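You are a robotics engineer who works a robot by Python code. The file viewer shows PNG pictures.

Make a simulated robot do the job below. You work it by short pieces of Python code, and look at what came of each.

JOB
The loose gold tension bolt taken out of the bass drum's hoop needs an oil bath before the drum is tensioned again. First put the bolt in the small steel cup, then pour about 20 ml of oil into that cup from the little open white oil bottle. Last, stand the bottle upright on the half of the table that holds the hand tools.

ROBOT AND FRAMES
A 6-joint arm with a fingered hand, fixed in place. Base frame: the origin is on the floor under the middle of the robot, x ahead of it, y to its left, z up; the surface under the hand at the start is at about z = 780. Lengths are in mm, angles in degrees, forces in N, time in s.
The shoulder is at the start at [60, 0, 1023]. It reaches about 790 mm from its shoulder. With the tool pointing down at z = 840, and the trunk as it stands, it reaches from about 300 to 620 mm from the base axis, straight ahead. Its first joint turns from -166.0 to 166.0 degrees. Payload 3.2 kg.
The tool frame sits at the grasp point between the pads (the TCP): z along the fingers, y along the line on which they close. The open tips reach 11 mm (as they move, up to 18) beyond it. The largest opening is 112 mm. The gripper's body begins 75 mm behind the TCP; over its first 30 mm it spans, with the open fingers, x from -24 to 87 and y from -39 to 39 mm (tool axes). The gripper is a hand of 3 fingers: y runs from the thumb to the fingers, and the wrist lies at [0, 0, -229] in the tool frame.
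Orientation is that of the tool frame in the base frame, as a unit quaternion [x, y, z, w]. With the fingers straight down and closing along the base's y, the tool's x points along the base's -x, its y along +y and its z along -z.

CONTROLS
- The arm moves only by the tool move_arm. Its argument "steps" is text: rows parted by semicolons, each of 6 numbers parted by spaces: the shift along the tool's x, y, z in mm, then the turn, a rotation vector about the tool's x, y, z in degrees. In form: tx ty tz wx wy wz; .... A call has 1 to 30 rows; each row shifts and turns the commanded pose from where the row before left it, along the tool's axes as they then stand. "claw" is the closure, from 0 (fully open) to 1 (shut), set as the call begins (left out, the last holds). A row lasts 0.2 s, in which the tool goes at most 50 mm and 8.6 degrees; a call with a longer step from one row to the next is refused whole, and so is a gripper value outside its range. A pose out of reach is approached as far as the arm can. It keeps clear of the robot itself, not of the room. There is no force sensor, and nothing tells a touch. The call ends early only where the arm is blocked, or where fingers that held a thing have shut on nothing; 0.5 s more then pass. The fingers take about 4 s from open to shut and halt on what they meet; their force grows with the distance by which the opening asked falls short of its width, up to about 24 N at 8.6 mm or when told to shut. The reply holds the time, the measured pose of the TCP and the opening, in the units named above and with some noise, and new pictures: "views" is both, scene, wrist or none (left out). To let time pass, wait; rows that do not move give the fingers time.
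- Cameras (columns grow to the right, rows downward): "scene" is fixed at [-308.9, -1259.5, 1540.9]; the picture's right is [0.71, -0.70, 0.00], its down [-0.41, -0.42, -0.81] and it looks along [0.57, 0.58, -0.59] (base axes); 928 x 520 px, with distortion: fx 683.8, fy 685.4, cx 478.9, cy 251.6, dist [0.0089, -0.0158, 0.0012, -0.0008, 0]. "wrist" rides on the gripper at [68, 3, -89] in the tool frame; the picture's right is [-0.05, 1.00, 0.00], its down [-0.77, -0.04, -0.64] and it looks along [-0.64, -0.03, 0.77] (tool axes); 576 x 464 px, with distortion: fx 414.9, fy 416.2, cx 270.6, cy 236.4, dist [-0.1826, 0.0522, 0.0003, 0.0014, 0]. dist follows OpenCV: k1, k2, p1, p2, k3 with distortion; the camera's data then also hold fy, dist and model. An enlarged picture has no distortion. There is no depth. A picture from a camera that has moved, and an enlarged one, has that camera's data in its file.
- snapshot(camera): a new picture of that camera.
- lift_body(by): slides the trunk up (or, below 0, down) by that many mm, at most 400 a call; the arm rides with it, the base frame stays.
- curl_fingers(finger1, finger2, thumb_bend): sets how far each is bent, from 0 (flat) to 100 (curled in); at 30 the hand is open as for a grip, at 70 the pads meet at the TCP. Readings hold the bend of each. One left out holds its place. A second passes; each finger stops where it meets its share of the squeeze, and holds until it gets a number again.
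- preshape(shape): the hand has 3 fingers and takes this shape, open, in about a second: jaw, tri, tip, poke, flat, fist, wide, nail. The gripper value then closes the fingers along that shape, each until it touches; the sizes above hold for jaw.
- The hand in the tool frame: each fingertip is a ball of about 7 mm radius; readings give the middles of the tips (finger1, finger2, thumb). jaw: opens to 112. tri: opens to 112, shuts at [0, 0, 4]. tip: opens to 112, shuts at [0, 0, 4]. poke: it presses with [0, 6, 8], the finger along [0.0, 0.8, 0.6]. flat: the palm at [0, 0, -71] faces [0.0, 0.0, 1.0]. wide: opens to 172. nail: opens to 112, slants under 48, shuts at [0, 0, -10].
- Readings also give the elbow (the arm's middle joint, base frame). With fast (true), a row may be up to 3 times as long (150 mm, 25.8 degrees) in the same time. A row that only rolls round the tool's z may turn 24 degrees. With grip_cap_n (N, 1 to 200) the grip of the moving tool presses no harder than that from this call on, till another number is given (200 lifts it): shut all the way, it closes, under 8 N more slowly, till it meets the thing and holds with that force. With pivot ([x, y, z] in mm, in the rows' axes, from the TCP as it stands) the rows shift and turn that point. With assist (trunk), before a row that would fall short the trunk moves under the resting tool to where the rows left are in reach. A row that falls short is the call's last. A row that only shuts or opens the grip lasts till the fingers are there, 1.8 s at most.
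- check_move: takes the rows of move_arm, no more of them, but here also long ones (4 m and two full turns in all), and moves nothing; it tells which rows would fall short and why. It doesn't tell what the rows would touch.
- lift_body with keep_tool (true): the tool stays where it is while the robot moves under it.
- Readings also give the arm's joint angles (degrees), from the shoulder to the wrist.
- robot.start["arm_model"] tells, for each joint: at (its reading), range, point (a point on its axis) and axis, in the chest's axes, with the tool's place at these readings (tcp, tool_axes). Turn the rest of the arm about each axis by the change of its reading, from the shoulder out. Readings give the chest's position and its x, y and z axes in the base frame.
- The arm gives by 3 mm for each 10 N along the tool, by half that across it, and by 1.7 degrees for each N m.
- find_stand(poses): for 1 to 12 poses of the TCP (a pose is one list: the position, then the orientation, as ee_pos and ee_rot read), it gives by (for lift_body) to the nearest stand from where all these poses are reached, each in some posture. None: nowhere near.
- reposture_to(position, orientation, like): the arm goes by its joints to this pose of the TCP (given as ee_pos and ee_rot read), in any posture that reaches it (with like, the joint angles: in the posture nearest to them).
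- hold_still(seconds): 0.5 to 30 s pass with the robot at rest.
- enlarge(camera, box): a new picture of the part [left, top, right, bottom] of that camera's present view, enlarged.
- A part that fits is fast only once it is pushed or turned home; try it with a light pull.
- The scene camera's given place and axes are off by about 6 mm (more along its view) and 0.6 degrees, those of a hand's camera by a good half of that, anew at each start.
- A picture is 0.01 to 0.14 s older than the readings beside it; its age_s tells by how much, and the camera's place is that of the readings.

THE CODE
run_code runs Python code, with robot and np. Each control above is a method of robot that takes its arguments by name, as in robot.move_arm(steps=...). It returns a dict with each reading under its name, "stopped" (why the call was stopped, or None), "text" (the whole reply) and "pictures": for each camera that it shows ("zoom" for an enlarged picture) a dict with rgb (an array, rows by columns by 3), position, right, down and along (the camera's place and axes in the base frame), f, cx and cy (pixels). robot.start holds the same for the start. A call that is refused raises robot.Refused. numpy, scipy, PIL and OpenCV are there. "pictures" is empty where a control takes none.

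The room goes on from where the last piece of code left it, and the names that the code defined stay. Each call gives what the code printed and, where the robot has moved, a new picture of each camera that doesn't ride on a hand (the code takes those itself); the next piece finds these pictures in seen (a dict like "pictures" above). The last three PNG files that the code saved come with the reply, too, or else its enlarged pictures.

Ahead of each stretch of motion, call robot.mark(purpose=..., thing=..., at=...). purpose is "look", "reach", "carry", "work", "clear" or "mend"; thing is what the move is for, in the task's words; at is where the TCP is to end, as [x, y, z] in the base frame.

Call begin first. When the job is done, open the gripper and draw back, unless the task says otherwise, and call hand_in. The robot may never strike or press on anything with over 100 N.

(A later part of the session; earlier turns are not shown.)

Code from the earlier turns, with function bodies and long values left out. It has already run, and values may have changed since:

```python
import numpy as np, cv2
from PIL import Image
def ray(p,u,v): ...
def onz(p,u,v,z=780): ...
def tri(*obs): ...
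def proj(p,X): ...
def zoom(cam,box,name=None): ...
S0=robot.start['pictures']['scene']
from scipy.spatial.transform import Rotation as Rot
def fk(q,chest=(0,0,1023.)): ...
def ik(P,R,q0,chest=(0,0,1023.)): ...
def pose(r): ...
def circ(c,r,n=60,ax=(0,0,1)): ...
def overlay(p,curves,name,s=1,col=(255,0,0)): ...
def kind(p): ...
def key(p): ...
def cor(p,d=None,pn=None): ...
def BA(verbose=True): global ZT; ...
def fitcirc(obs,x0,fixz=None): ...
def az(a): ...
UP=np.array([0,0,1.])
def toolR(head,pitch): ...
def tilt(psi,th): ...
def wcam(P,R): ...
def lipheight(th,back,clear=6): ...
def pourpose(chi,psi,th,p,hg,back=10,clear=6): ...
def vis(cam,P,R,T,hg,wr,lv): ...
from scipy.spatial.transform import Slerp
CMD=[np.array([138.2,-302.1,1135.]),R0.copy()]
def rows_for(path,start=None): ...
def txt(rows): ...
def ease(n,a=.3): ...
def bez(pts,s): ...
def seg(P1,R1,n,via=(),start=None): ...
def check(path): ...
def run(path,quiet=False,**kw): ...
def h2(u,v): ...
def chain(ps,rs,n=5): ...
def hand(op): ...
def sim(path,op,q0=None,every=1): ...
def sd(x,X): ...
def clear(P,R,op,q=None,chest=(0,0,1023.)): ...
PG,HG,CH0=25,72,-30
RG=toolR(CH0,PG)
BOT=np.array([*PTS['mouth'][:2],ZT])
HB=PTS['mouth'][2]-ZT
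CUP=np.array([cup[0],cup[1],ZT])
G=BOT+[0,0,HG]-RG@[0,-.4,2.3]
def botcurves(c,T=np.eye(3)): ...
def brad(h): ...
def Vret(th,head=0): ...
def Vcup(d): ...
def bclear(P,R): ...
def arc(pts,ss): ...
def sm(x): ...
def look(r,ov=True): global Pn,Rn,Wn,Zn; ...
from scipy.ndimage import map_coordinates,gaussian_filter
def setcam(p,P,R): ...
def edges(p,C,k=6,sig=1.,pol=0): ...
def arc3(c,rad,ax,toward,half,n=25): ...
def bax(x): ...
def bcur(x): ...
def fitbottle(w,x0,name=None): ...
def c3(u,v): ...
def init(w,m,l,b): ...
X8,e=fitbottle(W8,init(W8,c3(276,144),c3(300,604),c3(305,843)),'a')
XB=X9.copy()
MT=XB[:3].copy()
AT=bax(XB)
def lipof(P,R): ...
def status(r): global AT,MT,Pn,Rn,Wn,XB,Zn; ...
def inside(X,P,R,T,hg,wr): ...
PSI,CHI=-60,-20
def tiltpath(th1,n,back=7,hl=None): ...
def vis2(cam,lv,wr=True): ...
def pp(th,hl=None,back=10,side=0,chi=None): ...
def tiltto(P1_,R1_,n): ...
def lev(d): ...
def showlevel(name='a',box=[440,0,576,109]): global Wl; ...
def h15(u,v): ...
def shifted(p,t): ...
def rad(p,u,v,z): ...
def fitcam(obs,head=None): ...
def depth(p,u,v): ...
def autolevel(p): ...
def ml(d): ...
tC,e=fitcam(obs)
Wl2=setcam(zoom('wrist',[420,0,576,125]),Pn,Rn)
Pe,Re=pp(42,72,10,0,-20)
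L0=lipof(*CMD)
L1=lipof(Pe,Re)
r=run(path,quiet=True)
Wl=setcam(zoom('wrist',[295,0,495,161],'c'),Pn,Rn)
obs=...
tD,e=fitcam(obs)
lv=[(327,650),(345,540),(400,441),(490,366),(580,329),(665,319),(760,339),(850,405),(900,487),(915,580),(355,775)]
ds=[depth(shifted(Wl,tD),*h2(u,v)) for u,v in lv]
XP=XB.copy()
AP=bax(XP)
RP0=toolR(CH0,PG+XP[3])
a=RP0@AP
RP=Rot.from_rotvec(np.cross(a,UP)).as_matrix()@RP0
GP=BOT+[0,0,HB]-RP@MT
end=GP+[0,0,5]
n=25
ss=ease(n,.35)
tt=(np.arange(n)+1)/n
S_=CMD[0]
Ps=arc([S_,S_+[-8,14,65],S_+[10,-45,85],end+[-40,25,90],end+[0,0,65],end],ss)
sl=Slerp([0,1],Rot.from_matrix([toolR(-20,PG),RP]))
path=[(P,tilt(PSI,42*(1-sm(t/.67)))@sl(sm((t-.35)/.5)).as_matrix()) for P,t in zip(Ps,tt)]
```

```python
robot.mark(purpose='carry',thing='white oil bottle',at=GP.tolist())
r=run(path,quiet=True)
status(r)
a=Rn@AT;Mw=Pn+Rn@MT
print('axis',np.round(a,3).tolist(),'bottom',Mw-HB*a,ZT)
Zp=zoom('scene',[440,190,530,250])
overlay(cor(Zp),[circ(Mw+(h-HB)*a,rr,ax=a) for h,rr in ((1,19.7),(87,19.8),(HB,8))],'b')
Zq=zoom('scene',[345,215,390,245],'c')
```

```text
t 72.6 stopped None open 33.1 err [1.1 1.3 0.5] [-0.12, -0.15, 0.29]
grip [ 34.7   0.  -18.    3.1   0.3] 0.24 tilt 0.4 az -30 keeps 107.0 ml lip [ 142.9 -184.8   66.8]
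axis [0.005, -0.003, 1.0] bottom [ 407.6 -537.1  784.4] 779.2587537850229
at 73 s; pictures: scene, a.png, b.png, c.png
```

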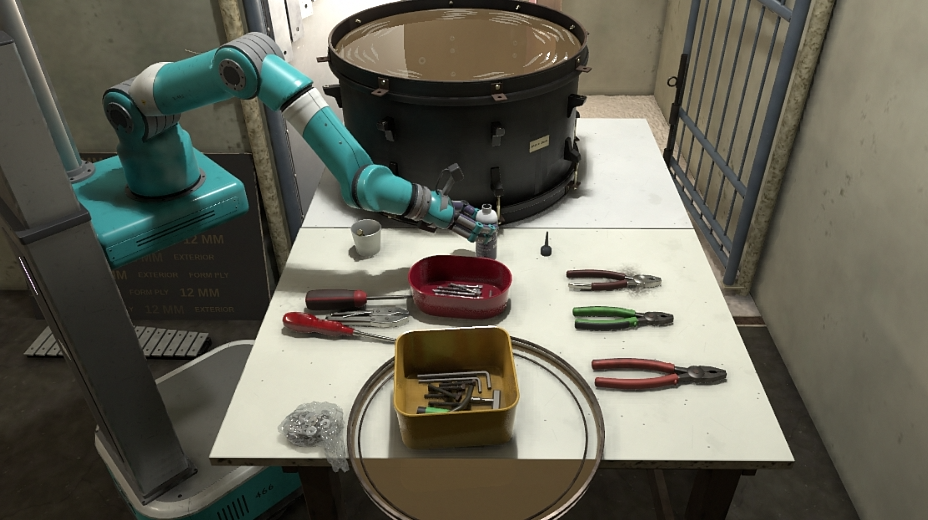

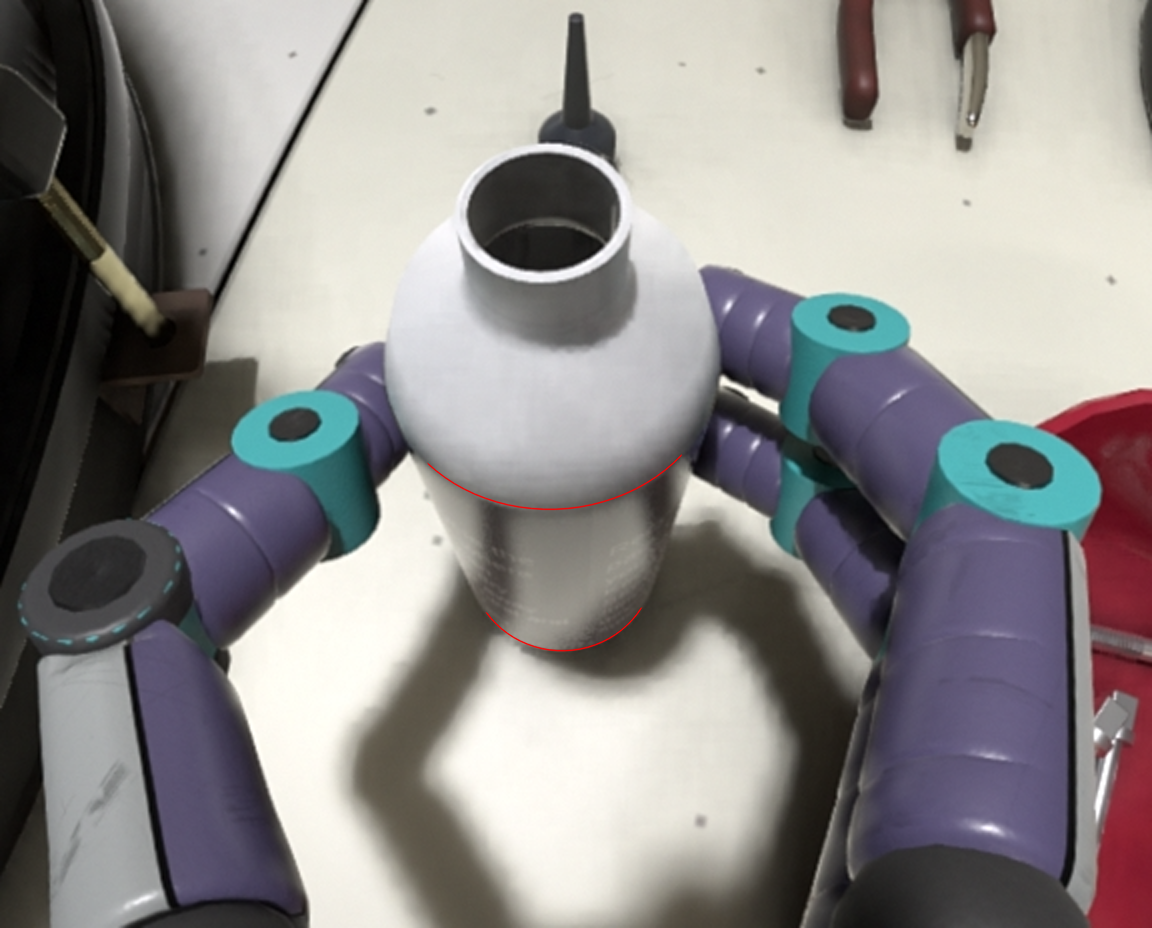

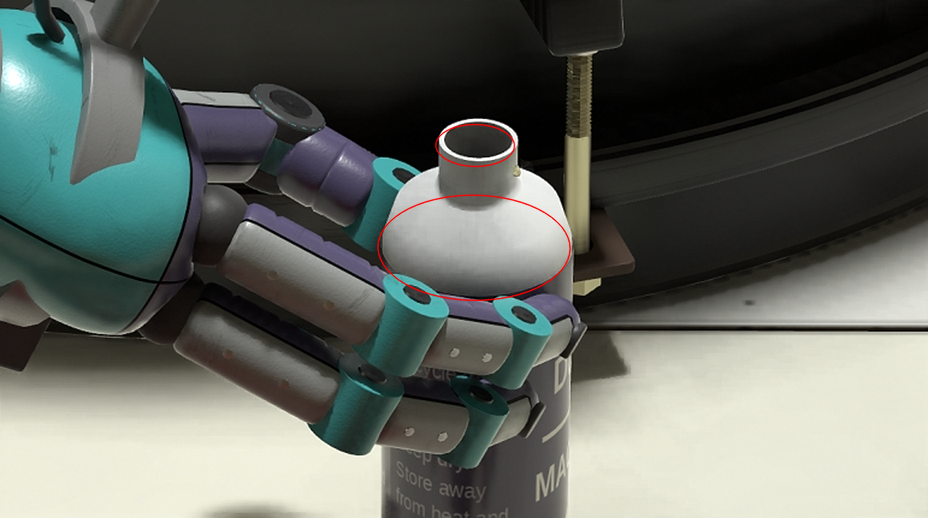

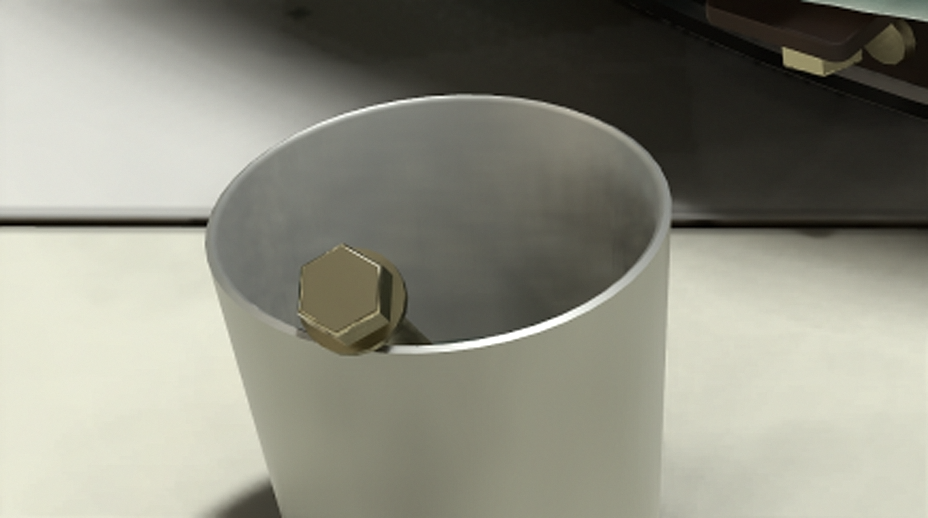

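```python
tgt=CMD[0]-[0,0,6.2]
robot.mark(purpose='carry',thing='white oil bottle',at=tgt.tolist())
r=run(seg(tgt,CMD[1],3),quiet=True)
Zp=zoom('scene',[440,190,530,250]);overlay(cor(Zp),botcurves(BOT),'a')
robot.mark(purpose='clear',thing='white oil bottle',at=tgt.tolist())
r=run([(CMD[0],CMD[1])],claw=0.43,views='wrist')
Zp=zoom('scene',[440,190,530,250]);overlay(cor(Zp),botcurves(BOT),'b')
Image.fromarray(r['pictures']['wrist']['rgb']).save('c.png')
```

```text
t 73.5 stopped None open 33.1 err [-0.4  0.7  2.1] [-0.28, -0.21, 0.1]
t: 74.9
ee_pos: [407.1, -537.1, 851.2]
ee_rot: [0.83, -0.22, 0.494, 0.134]
opening: 62.5
shape: jaw
bend: [48.0, 47.0, 48.0]
fingertips: [[10.6, 37.5, 4.0], [-9.6, 38.0, 3.9], [0.0, -39.0, 2.6]]
joint angles: [68.3, 60.9, 0.0, 78.9, 101.1, 41.8, -58.1]
elbow: [162.0, -253.7, 1136.3]
joints allow a turn about the tool's z of: [230.0, -110.0]
trunk travel left (down, up): [-506.0, 84.0]
chest position: [-0.2, -0.3, 1024.2]
chest axes: [[1.0, 0.0, 0.0], [0.0, 1.0, 0.0001], [0.0, -0.0001, 1.0]]
t 74.9 stopped None open 62.5 err [-0.1  0.8  0.4] [-0.16, -0.14, 0.14]
at 75 s; pictures: scene, a.png, b.png, c.png
```

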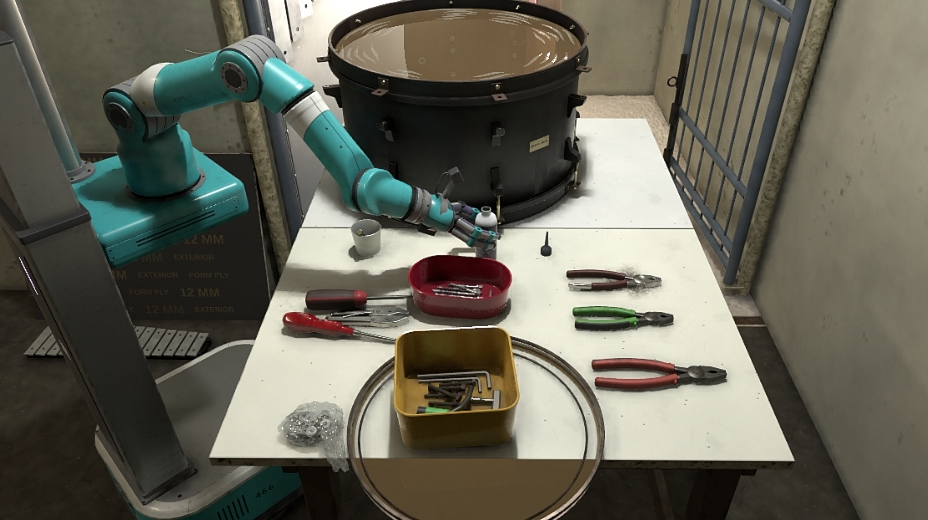

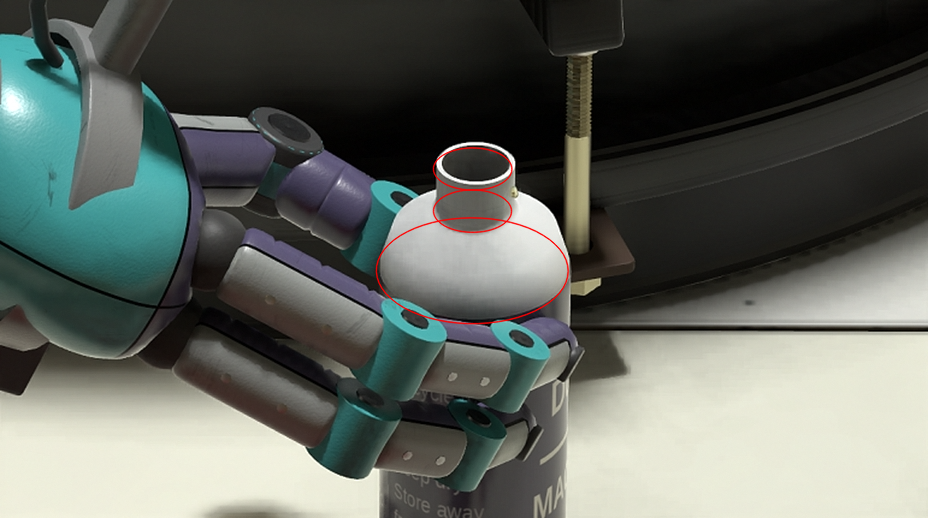

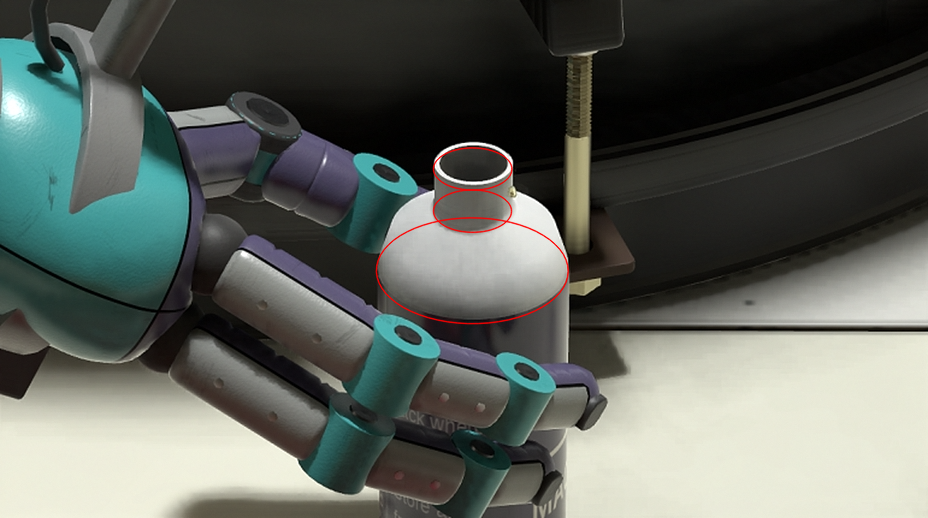

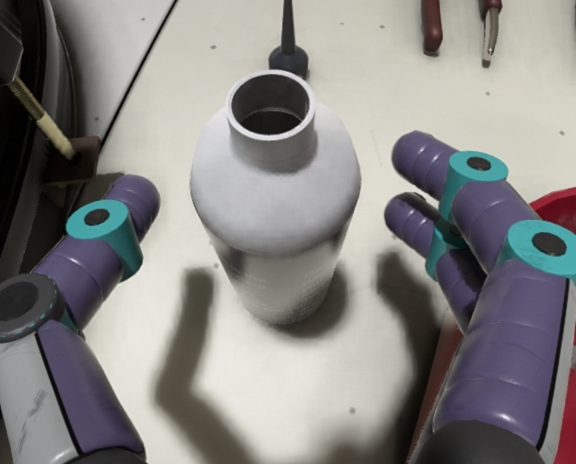

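```python
tgt=np.array([295,-500,975.])
path=seg(tgt,CMD[1],11,via=[CMD[0]-CMD[1]@[0,0,70]+[0,0,15]])
cl=np.array([clear(P,R,min(112,63+6*(i+1))) for i,(P,R) in enumerate(path)]);print(cl.min(0))
sim(path,112,every=5)
assert cl.min()>5
robot.mark(purpose='clear',thing='white oil bottle',at=tgt.tolist())
r=run(path,claw=0,views='both')
Image.fromarray(r['pictures']['wrist']['rgb']).save('a.png')
Ze=zoom('scene',[290,180,580,340],'b')
d=np.abs(gaussian_filter(r['pictures']['scene']['rgb'].astype(float),(1,1,0))-gaussian_filter(S0['rgb'].astype(float),(1,1,0))).max(2)
Image.fromarray(np.clip(d*4,0,255).astype(np.uint8)).save('c.png')
```

```text
[36.7 87.4  5.8 55.7]
0 [ 404.3 -536.3  853.4] [ 68.6  60.1  79.7 100.8  41.8 -58.1] dq 1 e 0.0 [22.8 87.4  4.1 55.8]
5 [ 346.  -510.9  913.4] [ 74.7  45.7  95.6  94.8  46.6 -59.4] dq 3 e 0.0 [ 45.5 118.1  63.8 115.7]
10 [ 295. -500.  975.] [ 81.3  34.7 100.7  81.4  50.5 -50.7] dq 1 e 0.0 [ 79.8 150.5 125.4 177.3]
t: 77.6
ee_pos: [296.3, -499.2, 976.5]
ee_rot: [0.83, -0.22, 0.494, 0.134]
opening: 111.4
shape: jaw
bend: [30.0, 30.0, 30.0]
fingertips: [[10.8, 62.1, 3.8], [-10.1, 62.7, 4.2], [-0.3, -64.7, 3.1]]
joint angles: [81.2, 34.7, 0.0, 100.8, 81.6, 50.7, -51.1]
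elbow: [91.7, -195.7, 1245.7]
joints allow a turn about the tool's z of: [220.0, -120.0]
trunk travel left (down, up): [-506.0, 84.0]
chest position: [-0.2, -0.3, 1024.2]
chest axes: [[1.0, 0.0, 0.0], [0.0, 1.0, 0.0001], [0.0, -0.0001, 1.0]]
t 77.6 stopped None open 111.4 err [1.3 0.8 1.5] [-0.16, -0.14, 0.14]
at 78 s; pictures: scene, a.png, b.png, c.png
```

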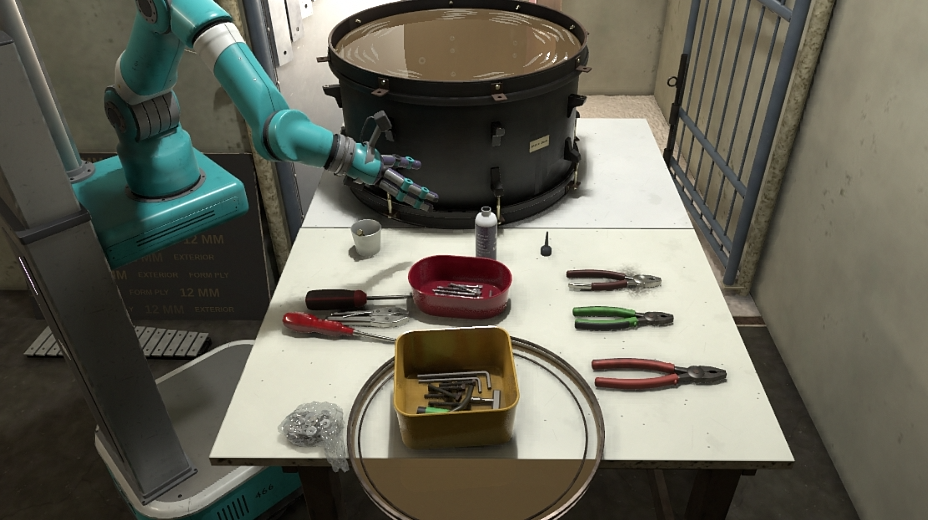

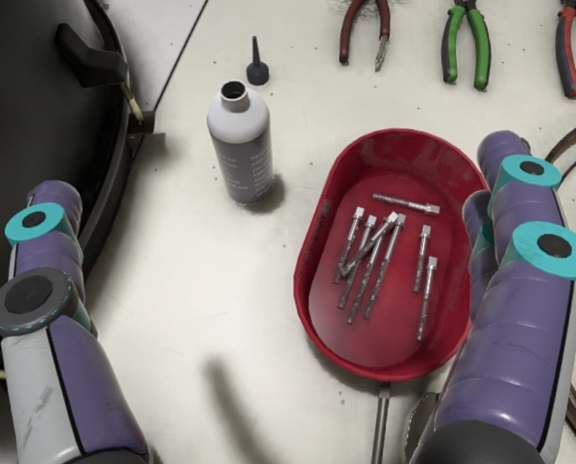

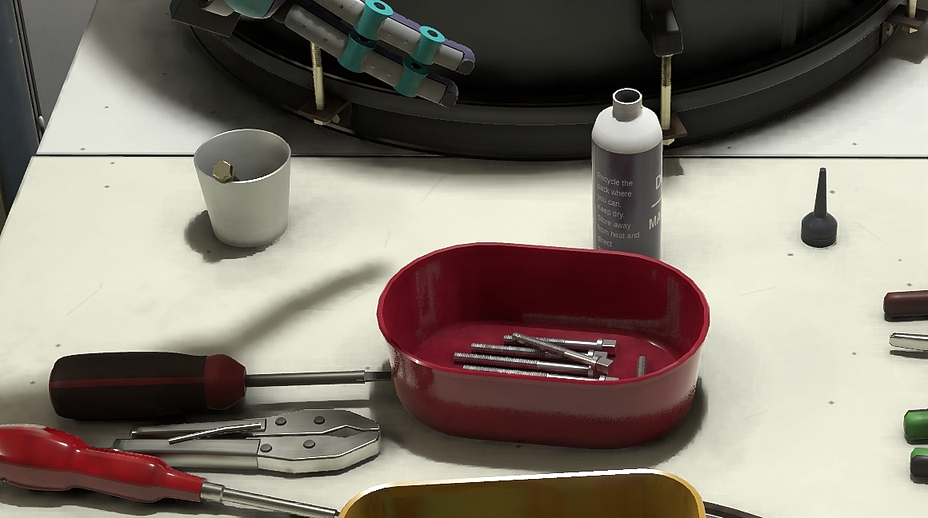

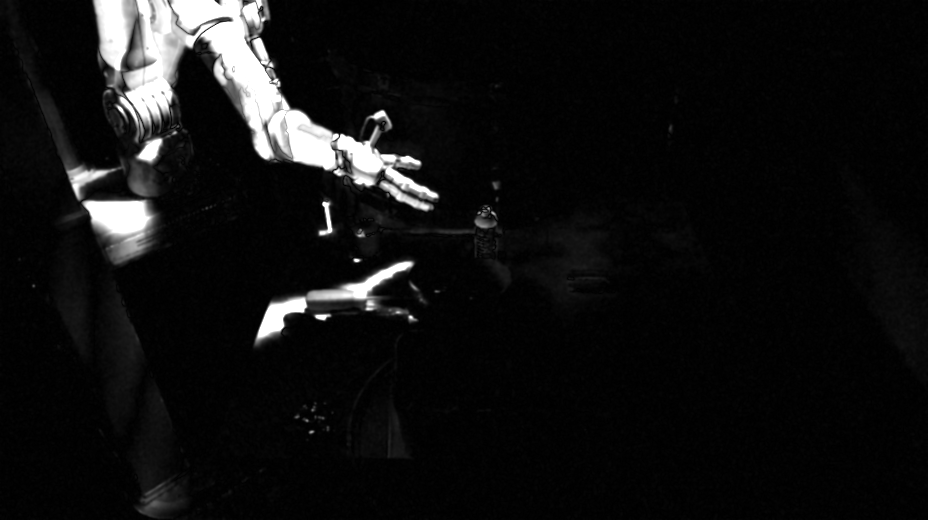

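Request:
hand_in()

```text
Handed in.
```

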